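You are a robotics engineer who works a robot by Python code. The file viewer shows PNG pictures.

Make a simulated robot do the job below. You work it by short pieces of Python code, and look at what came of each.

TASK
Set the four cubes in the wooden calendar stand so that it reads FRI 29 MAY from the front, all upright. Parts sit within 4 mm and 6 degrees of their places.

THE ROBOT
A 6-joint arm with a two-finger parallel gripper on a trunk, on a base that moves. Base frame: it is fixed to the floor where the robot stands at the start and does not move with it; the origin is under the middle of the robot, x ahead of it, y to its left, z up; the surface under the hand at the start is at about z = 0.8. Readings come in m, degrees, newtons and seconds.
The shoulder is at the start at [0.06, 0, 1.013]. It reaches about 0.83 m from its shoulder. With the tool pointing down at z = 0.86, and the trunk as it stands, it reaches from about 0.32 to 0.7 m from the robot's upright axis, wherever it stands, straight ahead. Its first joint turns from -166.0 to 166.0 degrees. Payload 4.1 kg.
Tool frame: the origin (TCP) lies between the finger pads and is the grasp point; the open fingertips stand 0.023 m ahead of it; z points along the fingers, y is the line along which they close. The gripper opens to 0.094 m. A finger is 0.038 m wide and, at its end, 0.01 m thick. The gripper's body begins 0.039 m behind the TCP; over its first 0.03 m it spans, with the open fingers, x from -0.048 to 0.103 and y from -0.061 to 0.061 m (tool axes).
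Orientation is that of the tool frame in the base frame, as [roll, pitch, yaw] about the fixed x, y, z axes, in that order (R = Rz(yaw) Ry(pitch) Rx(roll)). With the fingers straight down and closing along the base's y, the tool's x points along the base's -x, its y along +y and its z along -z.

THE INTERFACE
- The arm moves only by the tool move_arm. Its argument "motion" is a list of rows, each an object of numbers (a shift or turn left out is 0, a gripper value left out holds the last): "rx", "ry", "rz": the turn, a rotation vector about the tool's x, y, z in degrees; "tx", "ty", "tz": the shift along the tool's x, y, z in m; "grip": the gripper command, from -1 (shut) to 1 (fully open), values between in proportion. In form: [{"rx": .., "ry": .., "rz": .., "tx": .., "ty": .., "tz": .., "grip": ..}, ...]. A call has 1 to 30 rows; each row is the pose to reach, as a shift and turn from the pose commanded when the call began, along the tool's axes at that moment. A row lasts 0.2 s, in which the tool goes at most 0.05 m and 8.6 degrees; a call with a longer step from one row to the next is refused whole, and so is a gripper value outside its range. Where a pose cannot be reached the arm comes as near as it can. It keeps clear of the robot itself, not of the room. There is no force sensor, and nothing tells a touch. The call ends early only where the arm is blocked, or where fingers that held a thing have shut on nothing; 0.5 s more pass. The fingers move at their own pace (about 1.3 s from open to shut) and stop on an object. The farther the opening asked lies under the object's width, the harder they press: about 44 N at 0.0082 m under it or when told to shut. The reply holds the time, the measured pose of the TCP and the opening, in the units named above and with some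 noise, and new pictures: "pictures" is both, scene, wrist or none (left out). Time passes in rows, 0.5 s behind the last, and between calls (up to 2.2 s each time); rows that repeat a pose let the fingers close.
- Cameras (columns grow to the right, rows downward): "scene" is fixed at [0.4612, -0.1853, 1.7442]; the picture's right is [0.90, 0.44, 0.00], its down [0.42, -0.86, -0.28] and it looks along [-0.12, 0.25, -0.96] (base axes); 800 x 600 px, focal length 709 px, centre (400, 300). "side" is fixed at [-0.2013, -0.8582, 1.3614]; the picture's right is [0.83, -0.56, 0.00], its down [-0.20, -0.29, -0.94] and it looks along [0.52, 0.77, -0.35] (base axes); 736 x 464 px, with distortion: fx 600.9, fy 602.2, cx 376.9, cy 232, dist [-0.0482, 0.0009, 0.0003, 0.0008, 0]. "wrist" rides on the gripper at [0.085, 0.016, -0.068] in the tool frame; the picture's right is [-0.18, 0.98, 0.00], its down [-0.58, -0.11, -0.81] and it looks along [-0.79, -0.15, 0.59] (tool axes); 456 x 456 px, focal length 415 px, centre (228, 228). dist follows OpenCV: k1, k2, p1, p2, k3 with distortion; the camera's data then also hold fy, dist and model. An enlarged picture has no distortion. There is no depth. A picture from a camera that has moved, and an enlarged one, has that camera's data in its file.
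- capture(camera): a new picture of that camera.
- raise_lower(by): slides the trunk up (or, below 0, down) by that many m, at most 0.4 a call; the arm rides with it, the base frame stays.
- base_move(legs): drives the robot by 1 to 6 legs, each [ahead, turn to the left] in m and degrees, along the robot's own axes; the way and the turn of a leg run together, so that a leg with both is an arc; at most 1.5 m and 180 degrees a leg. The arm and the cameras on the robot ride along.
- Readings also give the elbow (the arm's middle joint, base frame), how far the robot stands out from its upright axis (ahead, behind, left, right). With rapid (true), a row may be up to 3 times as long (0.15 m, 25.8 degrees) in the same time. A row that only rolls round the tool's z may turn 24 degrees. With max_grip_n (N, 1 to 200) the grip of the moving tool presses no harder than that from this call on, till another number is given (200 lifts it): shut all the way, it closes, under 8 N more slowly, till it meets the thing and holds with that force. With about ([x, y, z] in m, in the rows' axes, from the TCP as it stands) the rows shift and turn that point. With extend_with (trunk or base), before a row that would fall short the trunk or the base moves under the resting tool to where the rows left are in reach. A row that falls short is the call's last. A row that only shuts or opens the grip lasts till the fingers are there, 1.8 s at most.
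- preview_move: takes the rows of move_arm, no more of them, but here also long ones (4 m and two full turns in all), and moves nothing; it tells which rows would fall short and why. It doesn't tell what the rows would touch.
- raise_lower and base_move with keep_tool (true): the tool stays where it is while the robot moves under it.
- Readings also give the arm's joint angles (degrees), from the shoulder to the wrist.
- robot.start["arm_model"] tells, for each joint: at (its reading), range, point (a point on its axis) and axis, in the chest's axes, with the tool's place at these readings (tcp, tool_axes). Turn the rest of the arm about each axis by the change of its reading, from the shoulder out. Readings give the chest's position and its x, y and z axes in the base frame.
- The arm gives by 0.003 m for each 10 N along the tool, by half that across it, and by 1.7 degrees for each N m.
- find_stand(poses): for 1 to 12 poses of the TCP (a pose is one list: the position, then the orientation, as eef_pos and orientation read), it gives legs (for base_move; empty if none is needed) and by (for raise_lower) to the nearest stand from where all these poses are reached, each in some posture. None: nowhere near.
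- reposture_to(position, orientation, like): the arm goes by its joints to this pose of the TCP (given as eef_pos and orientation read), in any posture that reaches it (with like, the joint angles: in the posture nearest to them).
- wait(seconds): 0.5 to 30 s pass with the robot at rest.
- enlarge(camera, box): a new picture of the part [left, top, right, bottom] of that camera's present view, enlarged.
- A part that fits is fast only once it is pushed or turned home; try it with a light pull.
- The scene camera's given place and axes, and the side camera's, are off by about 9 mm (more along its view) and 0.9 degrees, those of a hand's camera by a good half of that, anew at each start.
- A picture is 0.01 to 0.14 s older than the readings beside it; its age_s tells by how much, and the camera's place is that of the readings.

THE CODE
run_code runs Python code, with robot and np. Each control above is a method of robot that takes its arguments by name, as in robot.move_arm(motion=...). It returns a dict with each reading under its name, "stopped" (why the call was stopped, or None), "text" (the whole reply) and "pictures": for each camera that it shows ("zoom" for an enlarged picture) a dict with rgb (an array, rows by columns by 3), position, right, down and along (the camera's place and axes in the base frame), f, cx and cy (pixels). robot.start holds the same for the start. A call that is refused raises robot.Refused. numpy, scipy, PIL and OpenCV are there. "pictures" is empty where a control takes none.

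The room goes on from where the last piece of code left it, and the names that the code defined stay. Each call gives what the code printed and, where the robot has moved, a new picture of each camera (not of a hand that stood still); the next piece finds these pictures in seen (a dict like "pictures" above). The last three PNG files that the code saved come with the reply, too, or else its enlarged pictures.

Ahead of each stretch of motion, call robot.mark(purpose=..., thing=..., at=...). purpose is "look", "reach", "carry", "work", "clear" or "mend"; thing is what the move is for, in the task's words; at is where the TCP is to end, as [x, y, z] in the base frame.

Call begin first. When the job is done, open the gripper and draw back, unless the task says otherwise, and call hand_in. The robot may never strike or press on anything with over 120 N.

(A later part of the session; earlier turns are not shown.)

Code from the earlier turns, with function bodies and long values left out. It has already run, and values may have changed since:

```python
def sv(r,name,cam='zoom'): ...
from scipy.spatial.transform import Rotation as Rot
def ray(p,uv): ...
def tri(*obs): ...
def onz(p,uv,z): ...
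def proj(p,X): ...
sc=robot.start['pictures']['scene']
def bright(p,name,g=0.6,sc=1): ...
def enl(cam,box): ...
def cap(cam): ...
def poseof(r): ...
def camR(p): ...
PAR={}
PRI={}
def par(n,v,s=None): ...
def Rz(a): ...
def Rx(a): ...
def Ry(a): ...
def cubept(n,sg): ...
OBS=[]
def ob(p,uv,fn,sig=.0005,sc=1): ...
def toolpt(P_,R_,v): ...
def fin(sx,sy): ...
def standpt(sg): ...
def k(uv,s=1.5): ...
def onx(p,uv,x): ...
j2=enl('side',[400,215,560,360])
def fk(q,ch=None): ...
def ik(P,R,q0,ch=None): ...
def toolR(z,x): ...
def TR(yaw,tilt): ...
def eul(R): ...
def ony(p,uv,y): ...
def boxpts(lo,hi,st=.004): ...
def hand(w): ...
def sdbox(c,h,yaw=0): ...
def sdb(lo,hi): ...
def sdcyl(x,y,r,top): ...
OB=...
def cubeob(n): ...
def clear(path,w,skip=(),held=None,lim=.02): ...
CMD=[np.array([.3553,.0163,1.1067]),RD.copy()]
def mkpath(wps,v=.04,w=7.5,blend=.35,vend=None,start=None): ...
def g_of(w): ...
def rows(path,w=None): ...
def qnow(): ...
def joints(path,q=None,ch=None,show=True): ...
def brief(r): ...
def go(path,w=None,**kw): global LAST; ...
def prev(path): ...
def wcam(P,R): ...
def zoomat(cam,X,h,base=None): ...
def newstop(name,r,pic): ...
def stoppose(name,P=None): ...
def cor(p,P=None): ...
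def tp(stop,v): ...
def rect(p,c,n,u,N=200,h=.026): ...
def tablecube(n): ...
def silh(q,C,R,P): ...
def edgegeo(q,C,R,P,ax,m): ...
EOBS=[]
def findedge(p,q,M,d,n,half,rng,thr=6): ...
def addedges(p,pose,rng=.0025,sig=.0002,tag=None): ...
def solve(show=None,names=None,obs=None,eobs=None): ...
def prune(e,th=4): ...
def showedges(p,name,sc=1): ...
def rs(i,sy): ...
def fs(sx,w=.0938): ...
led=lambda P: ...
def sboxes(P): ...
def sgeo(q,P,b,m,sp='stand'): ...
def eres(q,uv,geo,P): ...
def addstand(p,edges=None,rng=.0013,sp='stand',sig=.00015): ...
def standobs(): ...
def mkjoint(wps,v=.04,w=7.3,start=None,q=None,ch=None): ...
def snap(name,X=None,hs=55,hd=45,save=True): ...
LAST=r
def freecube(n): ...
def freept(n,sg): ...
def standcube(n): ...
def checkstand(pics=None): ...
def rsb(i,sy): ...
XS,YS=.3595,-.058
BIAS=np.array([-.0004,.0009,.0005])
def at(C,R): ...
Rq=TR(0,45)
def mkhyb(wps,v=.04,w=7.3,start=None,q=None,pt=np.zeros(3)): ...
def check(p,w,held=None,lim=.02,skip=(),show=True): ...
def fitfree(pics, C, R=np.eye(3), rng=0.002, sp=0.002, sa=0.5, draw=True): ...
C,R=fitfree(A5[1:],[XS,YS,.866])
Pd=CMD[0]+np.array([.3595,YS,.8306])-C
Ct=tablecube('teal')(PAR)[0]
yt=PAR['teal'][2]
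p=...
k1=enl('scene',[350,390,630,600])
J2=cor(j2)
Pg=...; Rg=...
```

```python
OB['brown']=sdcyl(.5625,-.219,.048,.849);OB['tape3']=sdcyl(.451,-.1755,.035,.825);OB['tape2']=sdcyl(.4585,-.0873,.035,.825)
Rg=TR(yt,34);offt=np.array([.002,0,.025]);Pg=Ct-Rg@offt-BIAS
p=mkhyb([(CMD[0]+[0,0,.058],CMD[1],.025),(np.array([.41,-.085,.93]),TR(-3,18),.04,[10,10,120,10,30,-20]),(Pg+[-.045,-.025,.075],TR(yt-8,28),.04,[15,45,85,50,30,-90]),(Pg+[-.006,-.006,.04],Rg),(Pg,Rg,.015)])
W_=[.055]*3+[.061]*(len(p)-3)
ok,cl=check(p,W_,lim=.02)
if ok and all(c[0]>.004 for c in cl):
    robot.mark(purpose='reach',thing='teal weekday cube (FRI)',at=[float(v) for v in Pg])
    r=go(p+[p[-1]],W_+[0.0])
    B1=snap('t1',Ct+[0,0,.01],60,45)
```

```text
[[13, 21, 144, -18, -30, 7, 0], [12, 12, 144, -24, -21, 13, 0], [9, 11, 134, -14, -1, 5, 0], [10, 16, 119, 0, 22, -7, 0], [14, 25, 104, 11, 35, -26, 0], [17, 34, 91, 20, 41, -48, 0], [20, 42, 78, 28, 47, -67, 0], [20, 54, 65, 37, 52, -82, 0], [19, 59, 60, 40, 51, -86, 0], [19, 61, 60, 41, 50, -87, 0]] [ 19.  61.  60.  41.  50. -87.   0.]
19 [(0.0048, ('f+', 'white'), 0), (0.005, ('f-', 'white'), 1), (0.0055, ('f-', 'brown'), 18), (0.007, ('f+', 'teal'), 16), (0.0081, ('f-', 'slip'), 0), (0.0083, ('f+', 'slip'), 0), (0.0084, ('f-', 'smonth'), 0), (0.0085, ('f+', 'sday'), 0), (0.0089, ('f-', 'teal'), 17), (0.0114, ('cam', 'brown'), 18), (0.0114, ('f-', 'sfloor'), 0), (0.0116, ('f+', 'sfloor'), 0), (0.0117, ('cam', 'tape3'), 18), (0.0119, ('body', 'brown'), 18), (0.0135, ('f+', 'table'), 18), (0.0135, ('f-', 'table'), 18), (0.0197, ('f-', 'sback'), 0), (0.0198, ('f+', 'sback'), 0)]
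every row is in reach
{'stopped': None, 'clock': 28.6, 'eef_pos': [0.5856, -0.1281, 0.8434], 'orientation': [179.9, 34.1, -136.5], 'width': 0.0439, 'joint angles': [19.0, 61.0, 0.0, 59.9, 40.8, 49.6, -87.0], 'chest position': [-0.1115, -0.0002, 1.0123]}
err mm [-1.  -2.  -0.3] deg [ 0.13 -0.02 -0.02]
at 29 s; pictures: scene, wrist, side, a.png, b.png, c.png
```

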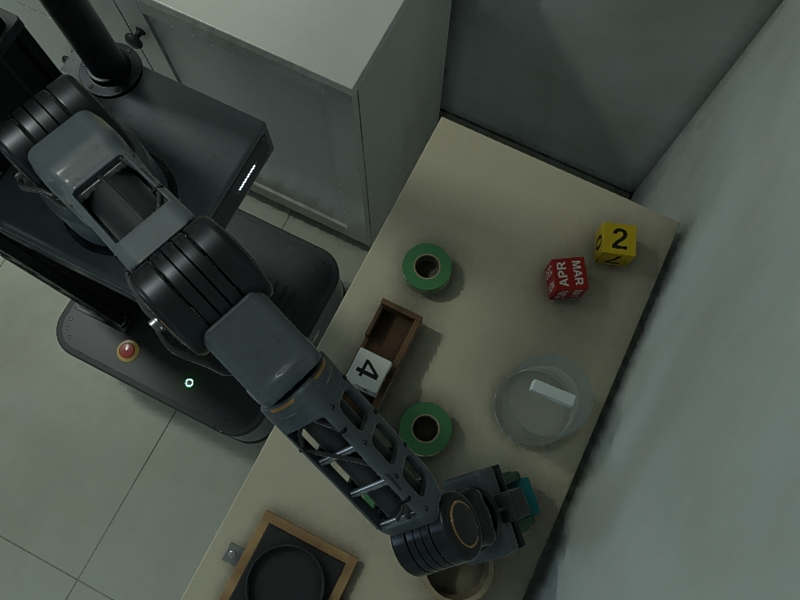

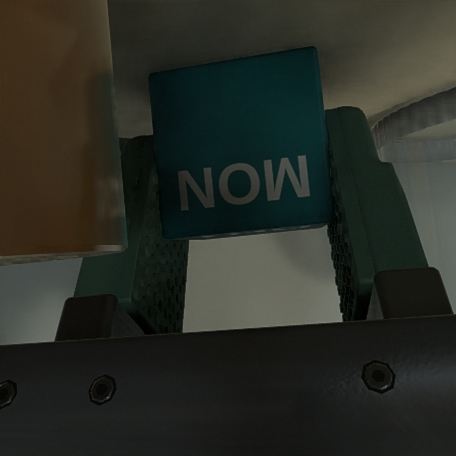

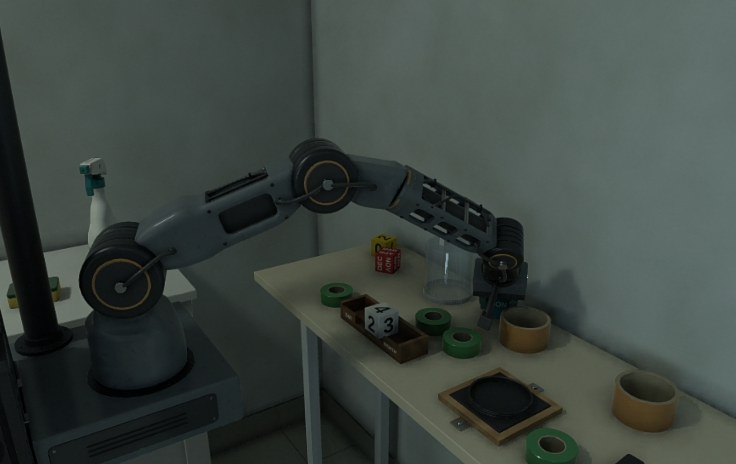

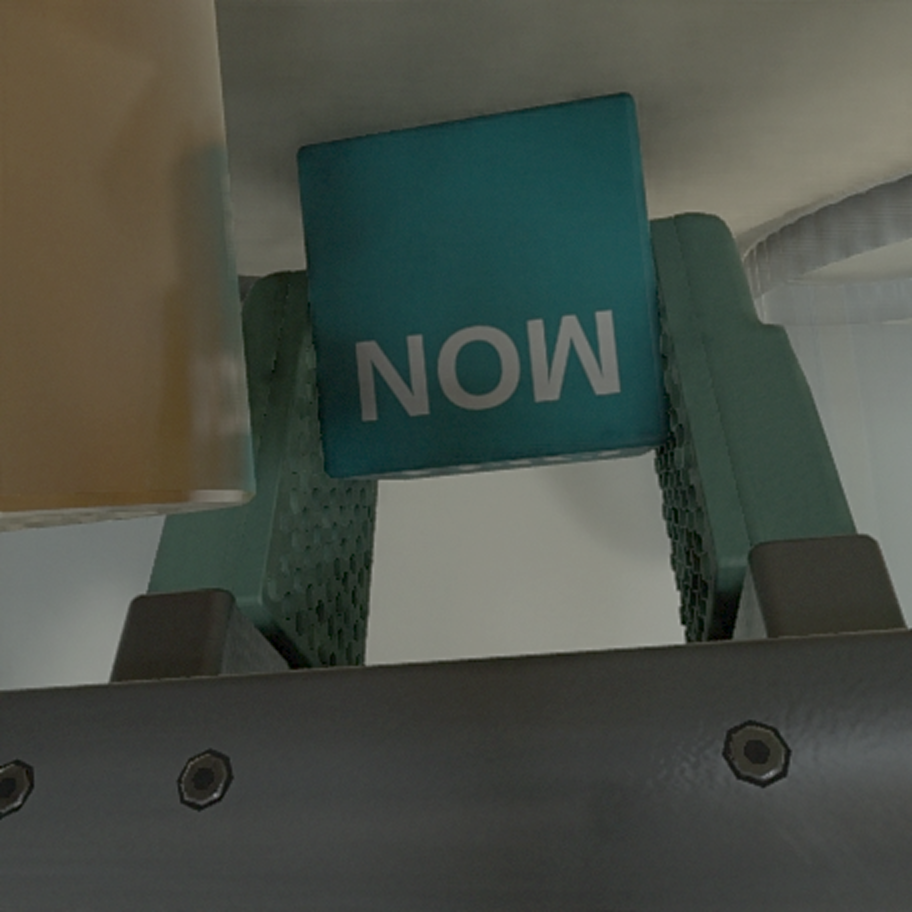

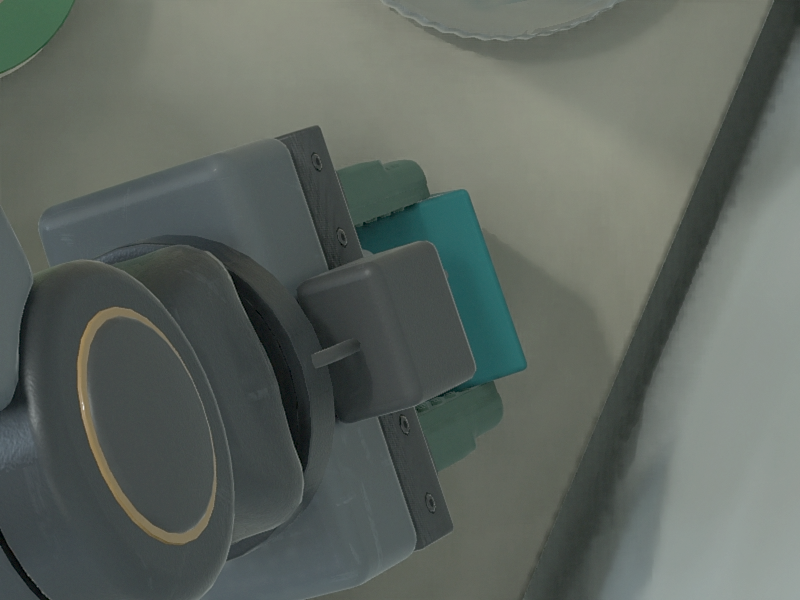

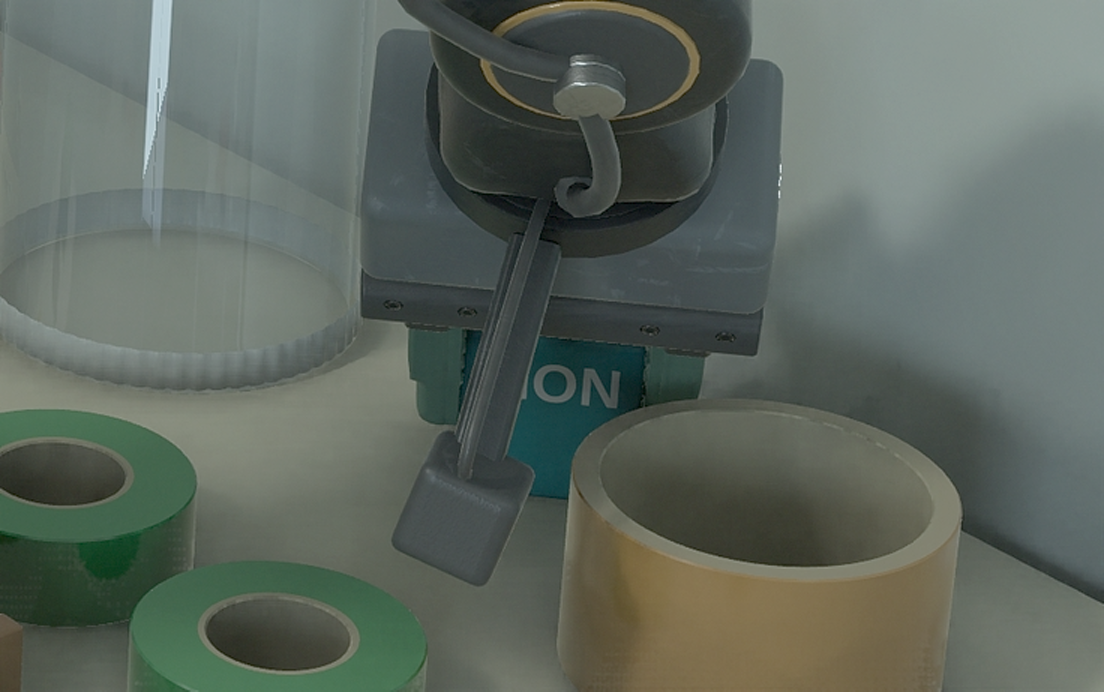

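```python
def fitheld(w_,stop,A,C0,rng=.003):
    # in-hand offset from the wrist picture; orientation from the table
    Pt,Rt=stoppose(stop);par('tmp',Rt.T@(C0-Pt)*[1,0,1],[.003,.0005,.003]);pose=lambda P:(Pt+Rt@P['tmp'],A)
    import io,contextlib
    for rg in (rng,.001):
        e0=len(EOBS);addedges(w_,pose,rg);ee=EOBS[e0:];del EOBS[e0:]
        with contextlib.redirect_stdout(io.StringIO()): e=solve([],names=['tmp'],obs=[],eobs=ee)
    print(np.round(e,1));o=PAR.pop('tmp');PRI.pop('tmp');print('held',o,'centre',Pt+Rt@o);return o,Rt.T@A
HELD=fitheld(B1[0],'t1',Rz(yt),Ct);print(stoppose('t1')[0]-CMD[0])
M=(np.array([.43,.17,.915]),TR(-25,38))
p=mkhyb([(CMD[0]+[-.004,-.002,.065],CMD[1],.028),(np.array([.46,-.075,.94]),TR(15,28)),(np.array([.43,.05,.935]),TR(-8,30)),M])
ok,cl=check(p,.0445,HELD,lim=.035,skip=('teal',))
if ok and all(c[0]>.015 or c[2]<2 for c in cl):
    OB.pop('teal');robot.mark(purpose='carry',thing='teal weekday cube (FRI)',at=[float(v) for v in M[0]])
    r=go(p)
    B2=snap('t2',M[0]+M[1]@HELD[0],50,39)
```

```text
[0.7 1.3 0.1 0.8 0.6 3. ]
held [ 0.0009 -0.0002  0.0258] centre [ 0.5961 -0.1177  0.8225]
[-0.0005 -0.001   0.0007]
[[19, 60, 60, 40, 50, -86, 0], [19, 54, 62, 38, 53, -82, 0], [17, 41, 81, 34, 44, -69, 0], [13, 27, 102, 28, 31, -53, 0], [8, 22, 108, 16, 26, -30, 0], [2, 21, 110, 2, 24, -7, 0], [-4, 19, 113, -13, 21, 17, 0], [-9, 19, 115, -27, 20, 41, 0], [-17, 21, 113, -40, 25, 64, 0], [-25, 25, 110, -52, 32, 88, 0], [-29, 28, 108, -60, 35, 102, 0]] [-29.  28. 108. -60.  35. 102.   0.]
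21 [(0.0078, ('held', 'table'), 0), (0.0118, ('f-', 'brown'), 0), (0.013, ('cam', 'brown'), 0), (0.0187, ('f+', 'jar'), 4), (0.0191, ('held', 'jar'), 4), (0.0202, ('cam', 'tape3'), 0), (0.0204, ('body', 'brown'), 0), (0.022, ('f-', 'table'), 0), (0.0221, ('f+', 'table'), 0), (0.0285, ('held', 'brown'), 2)]
every row is in reach
{'stopped': None, 'clock': 33.2, 'eef_pos': [0.4297, 0.1703, 0.9166], 'orientation': [179.9, 38.2, 155.1], 'width': 0.0439, 'joint angles': [-29.4, 27.7, 0.0, 108.1, -60.1, 35.3, 102.5], 'chest position': [-0.1115, 0.0, 1.0123]}
err mm [-0.3  0.3  1.6] deg [-0.01 -0.21  0.16]
at 33 s; pictures: scene, wrist, side, a.png, b.png, c.png
```

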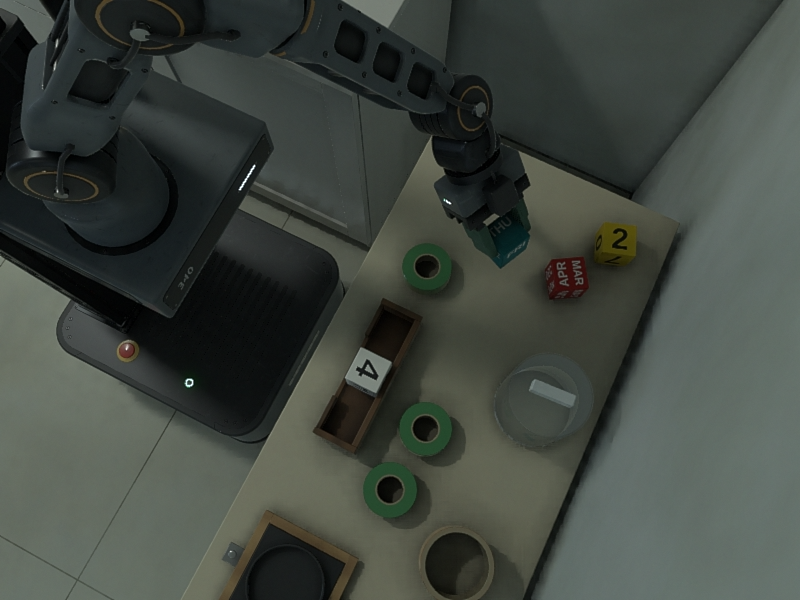

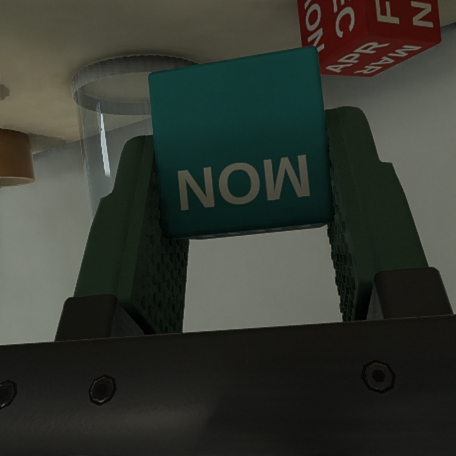

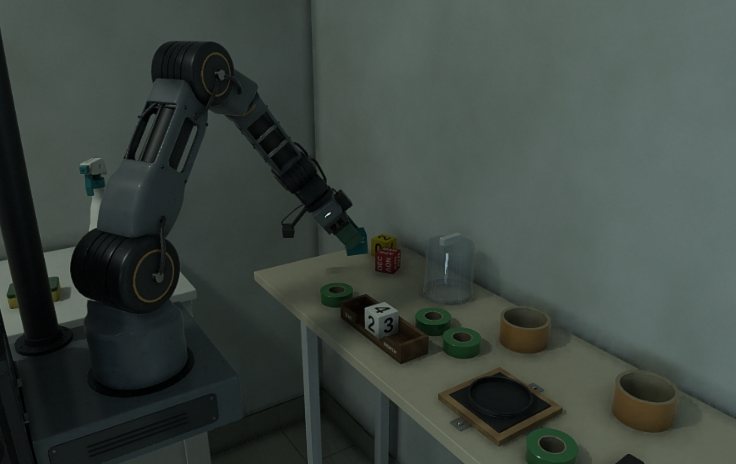

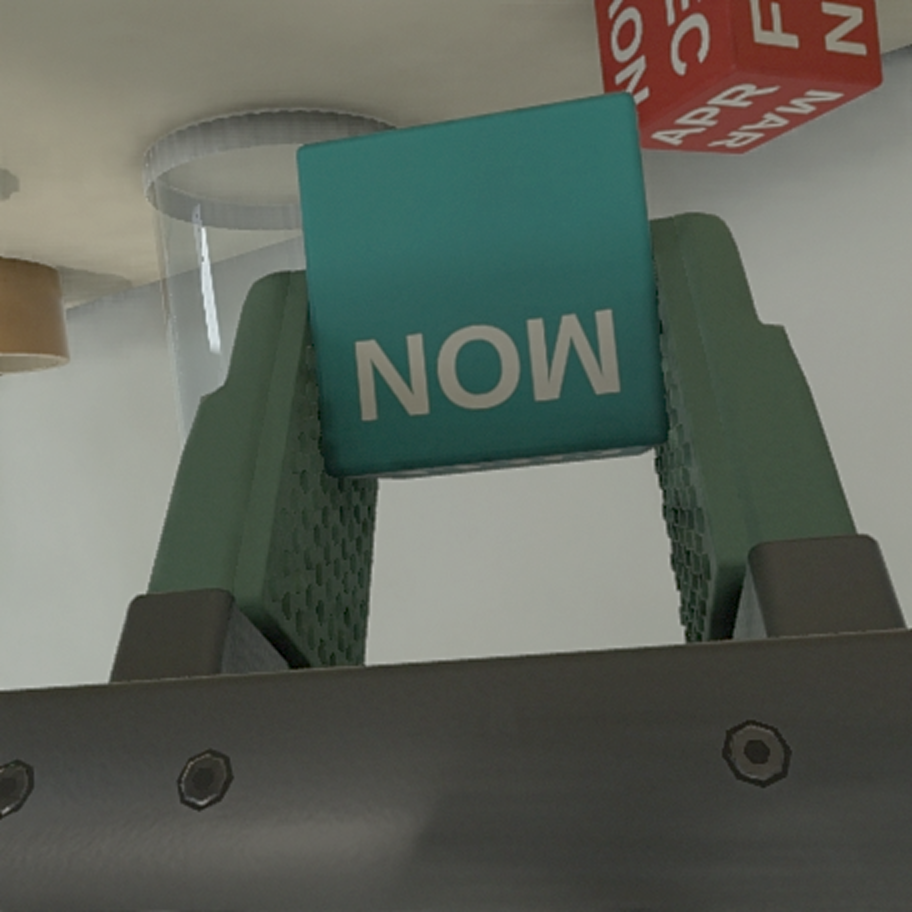

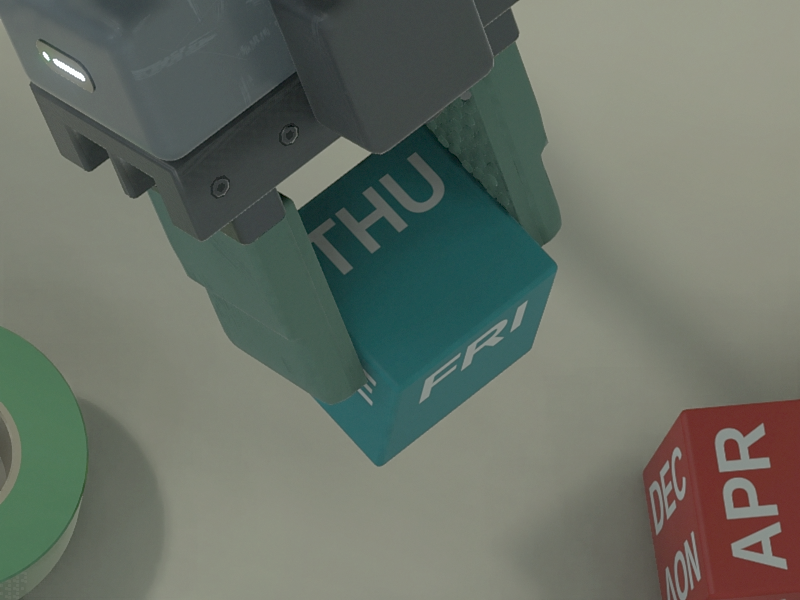

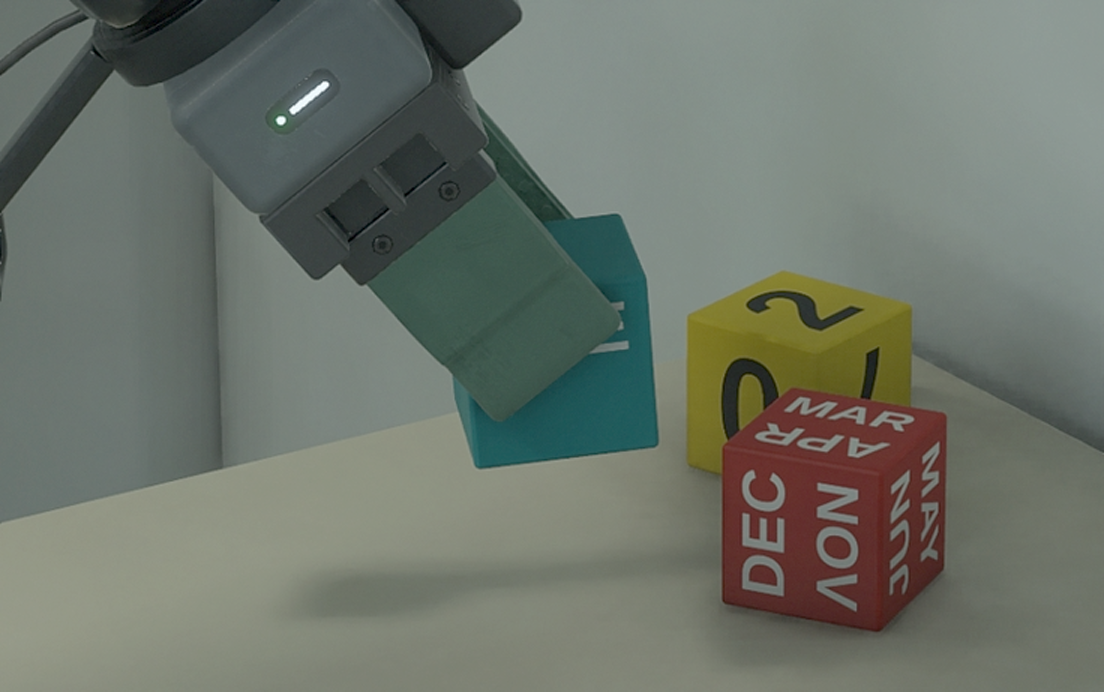

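```python
BIAS=np.array([-.0003,.0003,.0007])
Wc=np.array([.43,.195,.8226]);Rs=TR(-45,34)
p=mkhyb([(at(Wc+[0,0,.018],Rs),Rs,.03),(at(Wc,Rs),Rs,.01)])
ok,cl=check(p,.0445,HELD)
OB['teal']=sdbox(Wc,[.0225]*3,-45)
Rg=TR(45,0);Pg=Wc+[0,0,.031]-BIAS
p2=mkhyb([(Wc+[0,0,.042],TR(0,12)),(Pg,Rg)],start=p[-1],q=joints(p,show=False)[-1,:6])
cl2=clear(p2,.085);print(cl2,np.round(joints(p+p2,show=False)[-1]));prev(p+p2)
if ok and all(c[0]>.004 for c in cl2) and all(c[0]>.004 or c[1]==('held','table') for c in cl):
    robot.mark(purpose='carry',thing='teal weekday cube (FRI)',at=[float(v) for v in p[-1][0]])
    r=go(p+[p[-1]],[None]*len(p)+[.085])
    robot.mark(purpose='reach',thing='teal weekday cube (FRI)',at=[float(v) for v in Pg])
    r=go(p2+[p2[-1]],[.085]*len(p2)+[0.0])
    B3=snap('t3',Wc+[0,0,.01],50,39)
```

```text
[[-30, 29, 107, -59, 37, 103, 0], [-31, 32, 104, -56, 40, 106, 0], [-33, 36, 101, -52, 44, 110, 0], [-34, 39, 97, -49, 47, 113, 0], [-34, 41, 96, -49, 47, 115, 0], [-34, 42, 96, -49, 47, 116, 0], [-34, 42, 96, -49, 46, 116, 0]] [-34.  42.  96. -49.  46. 116.   0.]
7 [(-0.0007, ('held', 'table'), 6), (0.0136, ('f+', 'table'), 6), (0.0136, ('f-', 'table'), 6)]
every row is in reach
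[(0.0103, ('f+', 'teal'), 9), (0.0105, ('f-', 'teal'), 6), (0.0136, ('f+', 'table'), 0), (0.0152, ('f-', 'table'), 0), (0.018, ('f-', 'tape1'), 4)] [-22.  43.  87.  -0.  50. -23.   0.]
every row is in reach
{'stopped': None, 'clock': 35.6, 'eef_pos': [0.4214, 0.206, 0.8439], 'orientation': [179.8, 34.2, 134.8], 'width': 0.0849, 'joint angles': [-34.4, 42.3, 0.0, 96.2, -49.4, 46.5, 116.2], 'chest position': [-0.1115, -0.0001, 1.0123]}
err mm [0.6 1.5 0.1] deg [-0.02 -0.26 -0.09]
{'stopped': None, 'clock': 40.7, 'eef_pos': [0.4307, 0.1953, 0.8527], 'orientation': [180.0, 0.3, -135.1], 'width': 0.0439, 'joint angles': [-22.1, 42.5, 0.0, 87.4, 0.2, 49.9, -22.9], 'chest position': [-0.1115, -0.0001, 1.0123]}
err mm [ 0.4  0.6 -0.2] deg [ 0.21 -0.21 -0.1 ]
at 41 s; pictures: scene, wrist, side, a.png, b.png, c.png
```

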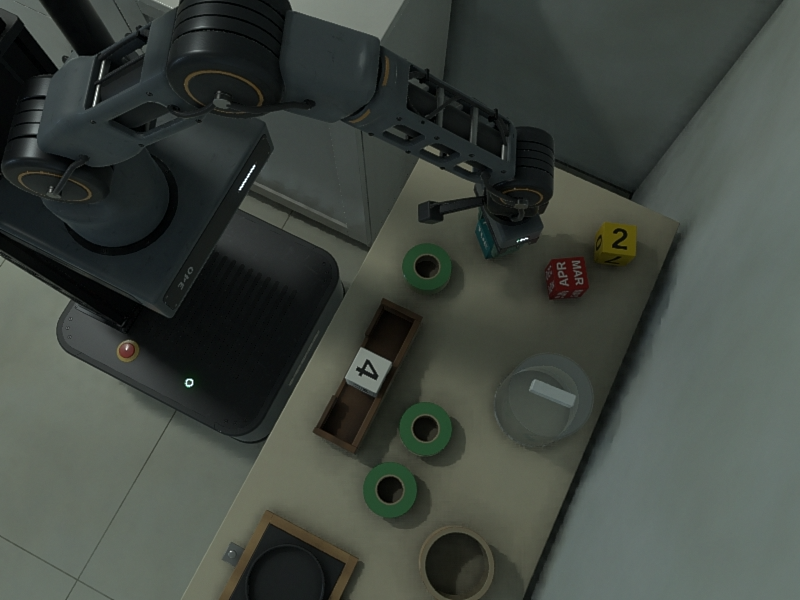

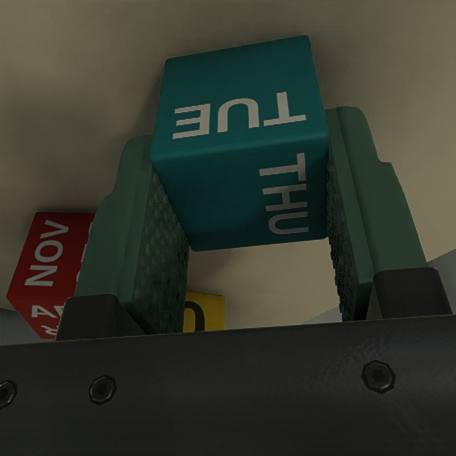

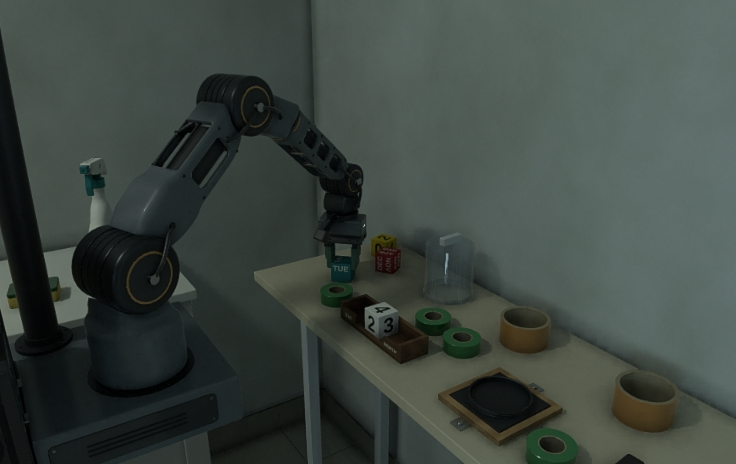

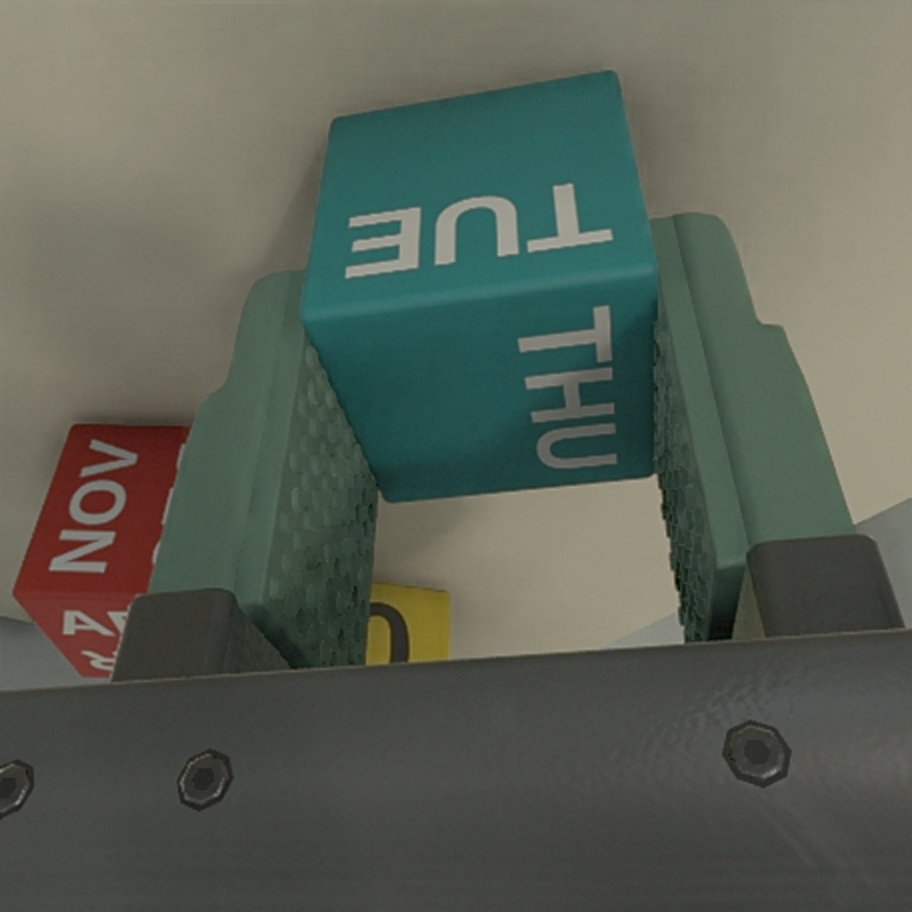

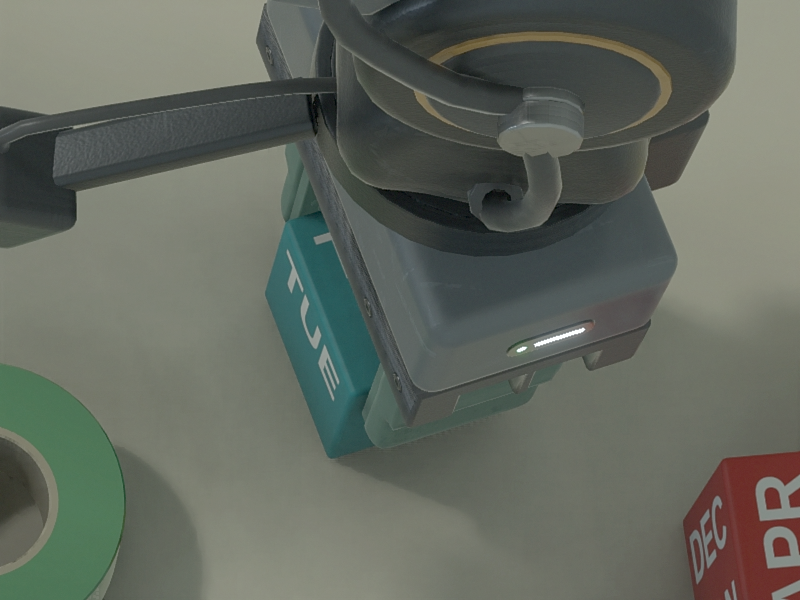

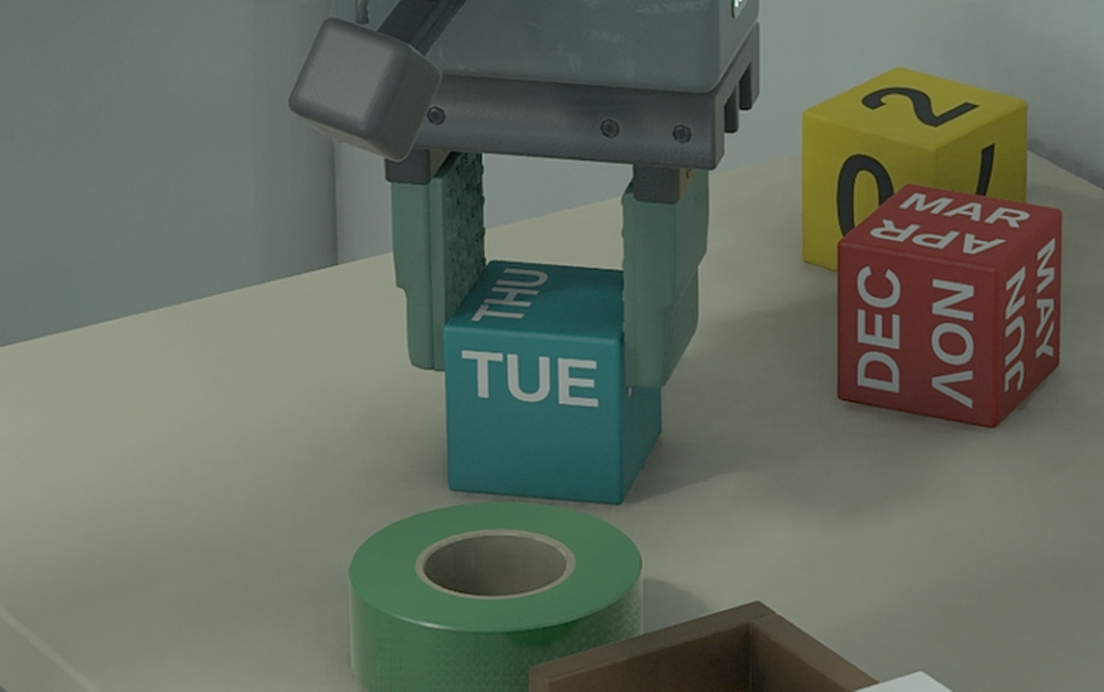

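```python
HELD=fitheld(B3[0],'t3',Rz(45),Wc);print(stoppose('t3')[0]-CMD[0]);OB.pop('teal')
XS=.3593;Rq=TR(-90,0)
p=mkhyb([(CMD[0]+[0,-.003,.04],TR(40,0),.03),(at([.385,.08,.885],TR(-35,0)),TR(-35,0)),(at([XS,.01,.878],TR(-85,0)),TR(-85,0)),(at([XS,.007,.864],Rq),Rq,.015)],w=8)
ok,cl=check(p,.0445,HELD)
if ok and all(c[0]>.004 for c in cl):
    robot.mark(purpose='carry',thing='teal weekday cube (FRI)',at=[float(v) for v in at([XS,.01,.8306],Rq)])
    r=go(p)
    B4=snap('t4',np.array([XS,.007,.855]),50,39)
    Pt,Rt=stoppose('t4');print('by arm',Pt+Rt@HELD[0])
```

```text
[1.  2.1 0.2 0.1 0.5 1.1]
held [ 0.0005 -0.0002  0.031 ] centre [0.4298 0.1953 0.8224]
[-0.0003  0.001   0.0005]
[[-22, 42, 87, 0, 51, -22, 0], [-21, 37, 89, 0, 54, -13, 0], [-19, 34, 93, 0, 53, 1, 0], [-16, 31, 97, 0, 52, 14, 0], [-14, 28, 101, 0, 51, 27, 0], [-11, 26, 104, 0, 50, 40, 0], [-9, 24, 107, 0, 49, 53, 0], [-6, 22, 110, 0, 48, 66, 0], [-3, 21, 112, 0, 47, 79, 0], [-1, 22, 114, 0, 45, 89, 0]] [ -1.  22. 114.  -0.  44.  91.   0.]
20 [(0.0056, ('held', 'sback'), 19), (0.0071, ('held', 'sleft'), 19), (0.0084, ('held', 'table'), 0), (0.0123, ('held', 'sday'), 19)]
every row is in reach
{'stopped': None, 'clock': 45.2, 'eef_pos': [0.3595, 0.0065, 0.8937], 'orientation': [179.8, 0.0, 90.2], 'width': 0.0439, 'joint angles': [-1.0, 22.1, 0.0, 114.0, 0.1, 43.7, 90.7], 'chest position': [-0.1115, -0.0001, 1.0123]}
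err mm [-0.3  0.3 -0.6] deg [ 0.  -0.2  0.2]
by arm [0.3592 0.0067 0.8628]
at 45 s; pictures: scene, wrist, side, a.png, b.png, c.png
```

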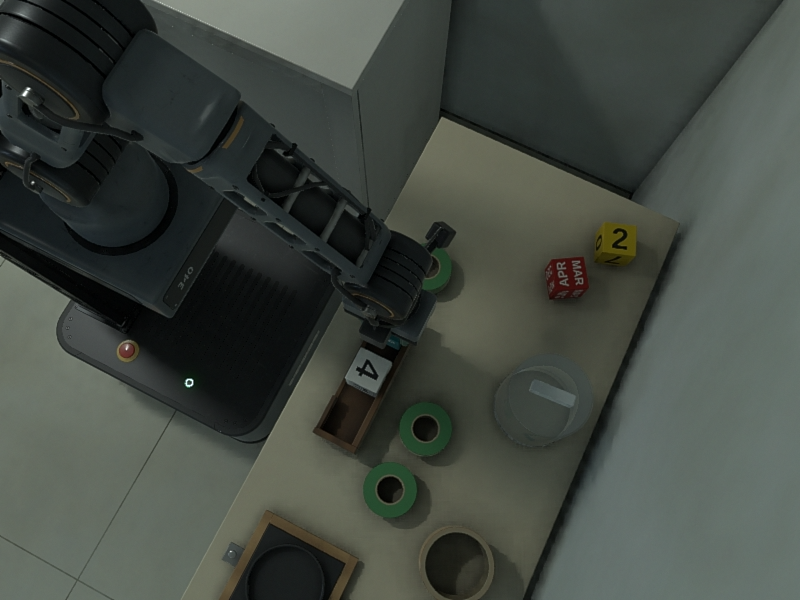

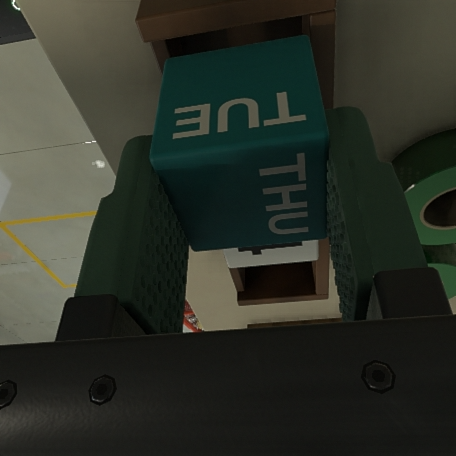

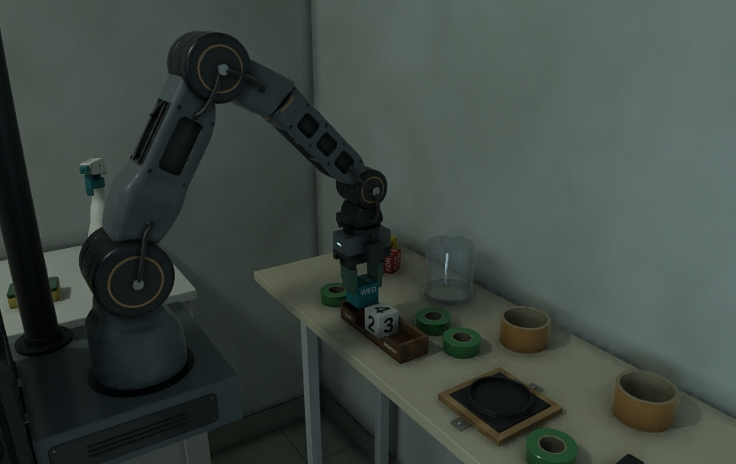

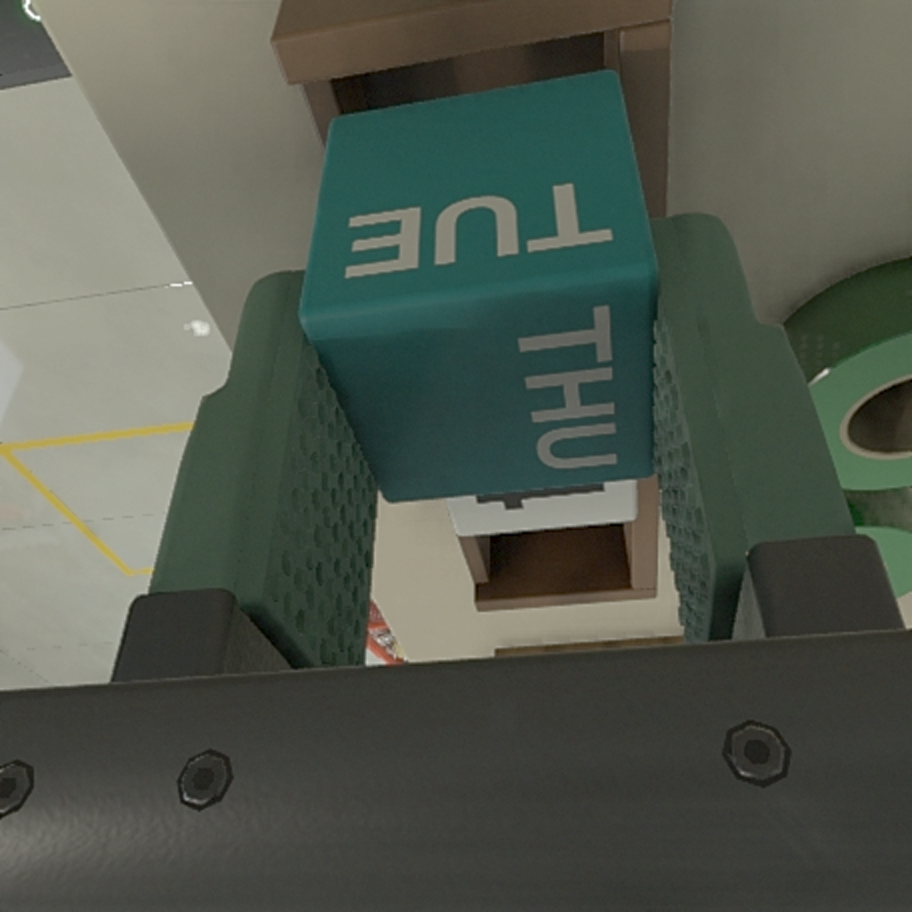

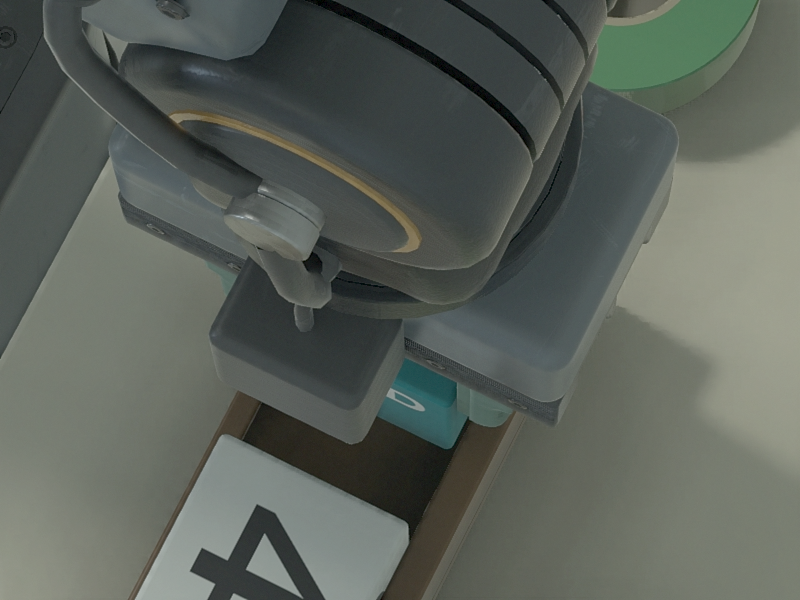

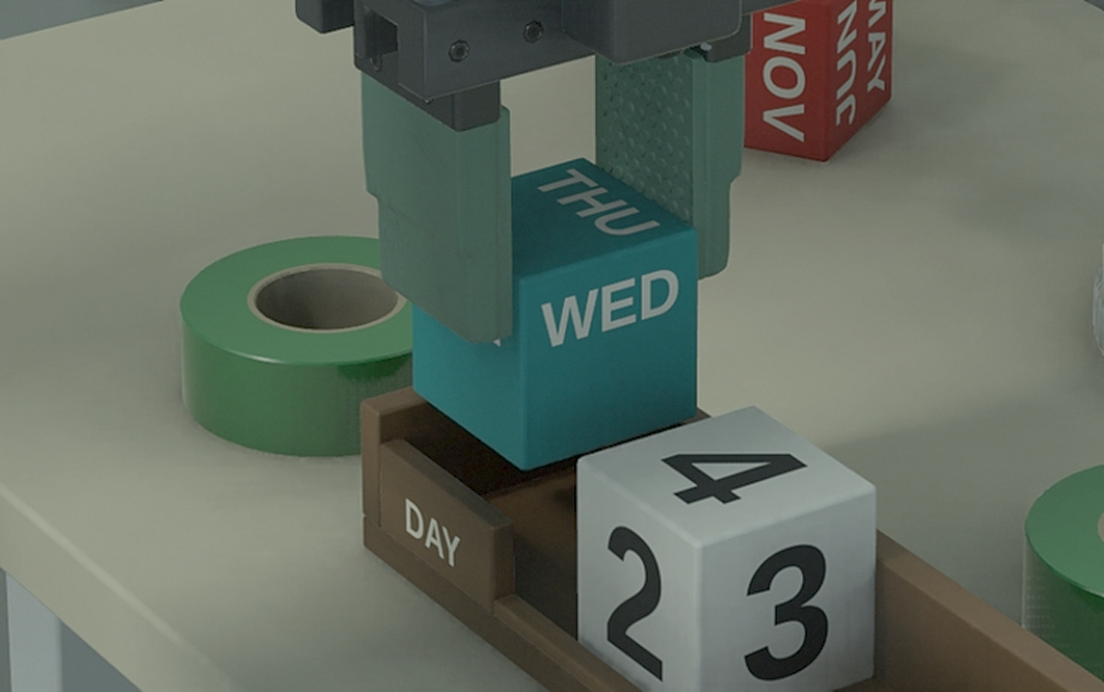

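```python
import io,contextlib
def fitstop(stop,pics,wedges,pts=(),fixed=True):
    pose=lambda P:(lambda Pt,Rt:(Pt+Rt@HELD[0],Rt@HELD[1]))(*stoppose(stop,P))
    o0=len(OBS)
    for uv,f in pts: ob(pics[0],uv,f,.0003,2)
    oo=OBS[o0:];del OBS[o0:]
    for rg in (.0018,.001):
        e0=len(EOBS)
        if wedges: addstand(pics[0],wedges,rg)
        if fixed:
            for p in pics[1:]: addedges(p,pose,rg)
        ee=EOBS[e0:];del EOBS[e0:]
        with contextlib.redirect_stdout(io.StringIO()):
            for th in (6,3.5):
                e=solve([],names=['st_'+stop],obs=oo,eobs=ee);ee=[o for o,x in zip(ee,e) if x<th]
    e=solve([],names=['st_'+stop],obs=oo,eobs=ee);print([(o[0]['cam'][:2],o[4],round(float(x),1)) for o,x in zip(ee,e)])
    e0=len(EOBS);EOBS.extend(ee)
    for p,nm,s_ in zip(pics,('a.png','b.png','c.png'),(1.7,1,1.2)): showedges(p,nm,s_)
    del EOBS[e0:]
    C,R=pose(PAR);print('cube',C,'rot',np.degrees(Rot.from_matrix(R@np.round(R).T).as_rotvec()),'bias',stoppose(stop)[0]-CMD[0]);return C,R
WE=[('left',(0,-1,1)),('right',(0,-1,1))]
def sp2(sg,ins=.0003): return lambda P: np.array([P['stand'][0],P['stand'][1],P['zt'][0]])+Rz(P['stand'][2])@(np.array(sg)*(P['stand'][3:6]-ins))
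PTS=[((271,41),sp2((-1,1,1))),((476,612),sp2((-1,-1,1))),((655,597),sp2((1,-1,1)))]
fitstop('t4',B4,WE,PTS,fixed=False)
q=cor(B4[0]);print('plate inner',onz(q,k((340,112),2),.8285),'back inner',onz(q,k((620,50),2),.8357),'back outer',onz(q,k((670,100),2),.8355))
fitstop('t4',B4,None)
C,R=fitstop('t4',B4,WE,PTS)
```

```text
median 0.5139568833626248 outliers []
[('wr', ('left', (0, -1, 1)), 0.3), ('wr', ('right', (0, -1, 1)), 0.2)]
cube [0.3598 0.0076 0.8625] rot [ 0.222  -0.1948  0.2762] bias [ 0.0001  0.0008 -0.0008]
plate inner [0.3362 0.0236 0.8285] back inner [0.3831 0.0299 0.8357] back outer [0.3909 0.0201 0.8355]
median 0.4165713564497202 outliers []
[('sc', None, 1.3), ('si', None, 0.6), ('si', None, 0.5), ('si', None, 0.1), ('si', None, 0.1), ('si', None, 0.3)]
cube [0.3596 0.0072 0.8632] rot [ 0.2451 -0.1663  0.2246] bias [-0.0001  0.0004 -0.0001]
median 0.5388884969462371 outliers []
[('wr', ('left', (0, -1, 1)), 0.7), ('wr', ('right', (0, -1, 1)), 0.1), ('sc', None, 1.8), ('si', None, 0.5), ('si', None, 0.8), ('si', None, 0.4), ('si', None, 0.4), ('si', None, 0.3)]
cube [0.3599 0.0076 0.8628] rot [ 0.2993 -0.1861  0.2475] bias [ 0.0002  0.0009 -0.0005]
at 45 s; pictures: a.png, b.png, c.png
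```

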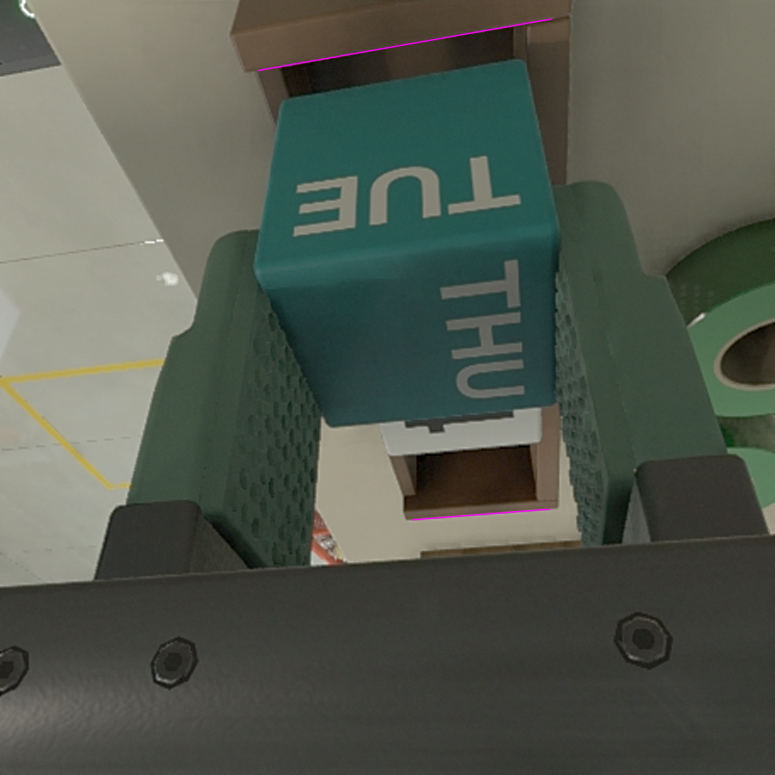

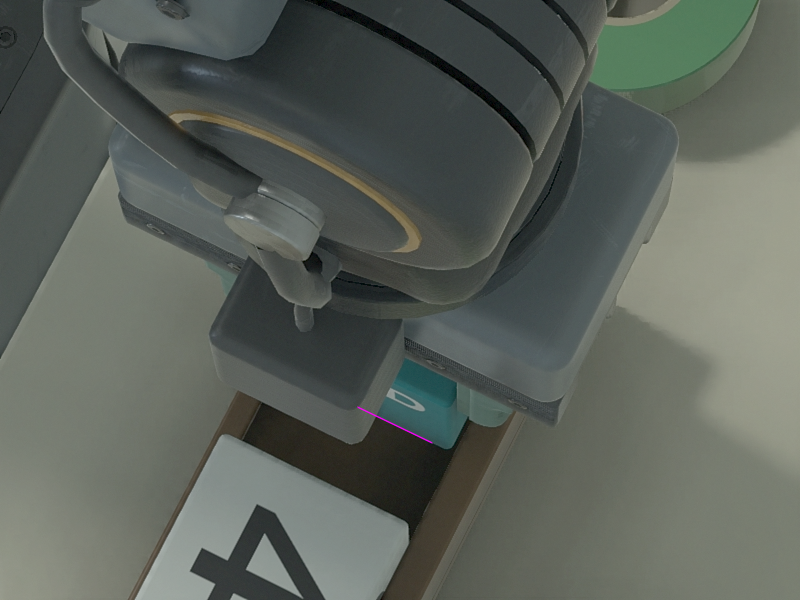

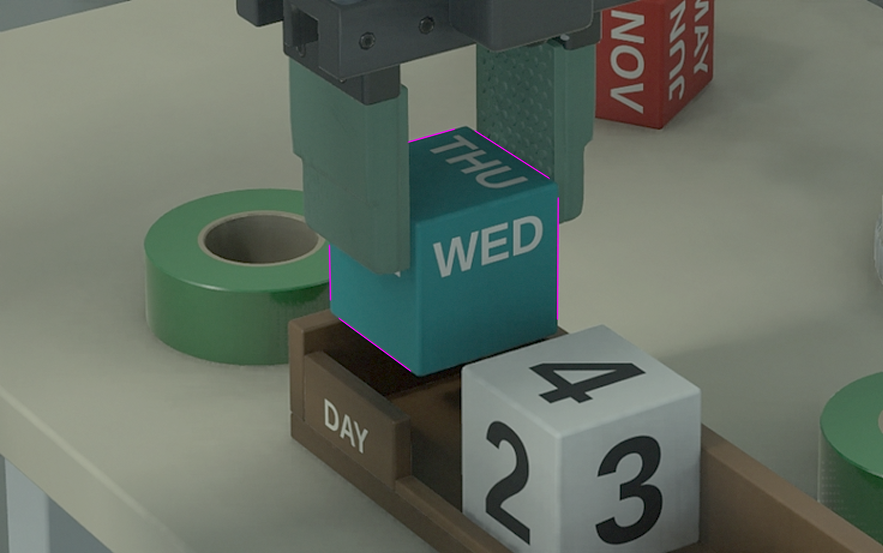

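```python
XS=.3595
Pd=CMD[0]+np.array([XS,.0102,.8307])-np.array([.3598,.0075,.8629])
p=mkpath([(Pd+[0,-.002,.014],Rq,.01),(Pd,Rq,.008)])
robot.mark(purpose='carry',thing='teal weekday cube (FRI)',at=[float(v) for v in Pd])
r=go(p+[p[-1]],[None]*len(p)+[.064])
B5=snap('t5',np.array([XS,.0,.84]),50,39,save=False);bright(B5[2],'c.png',sc=1.5)
```

```text
{'stopped': None, 'clock': 47.1, 'eef_pos': [0.3606, 0.0091, 0.862], 'orientation': [179.7, 0.0, 89.7], 'width': 0.0637, 'joint angles': [-1.2, 26.0, 0.0, 114.8, 0.1, 38.9, 91.4], 'chest position': [-0.1115, -0.0001, 1.0123]}
err mm [ 1.1  0.2 -0.1] deg [-0.  -0.3 -0.3]
at 47 s; pictures: scene, wrist, side, c.png
```

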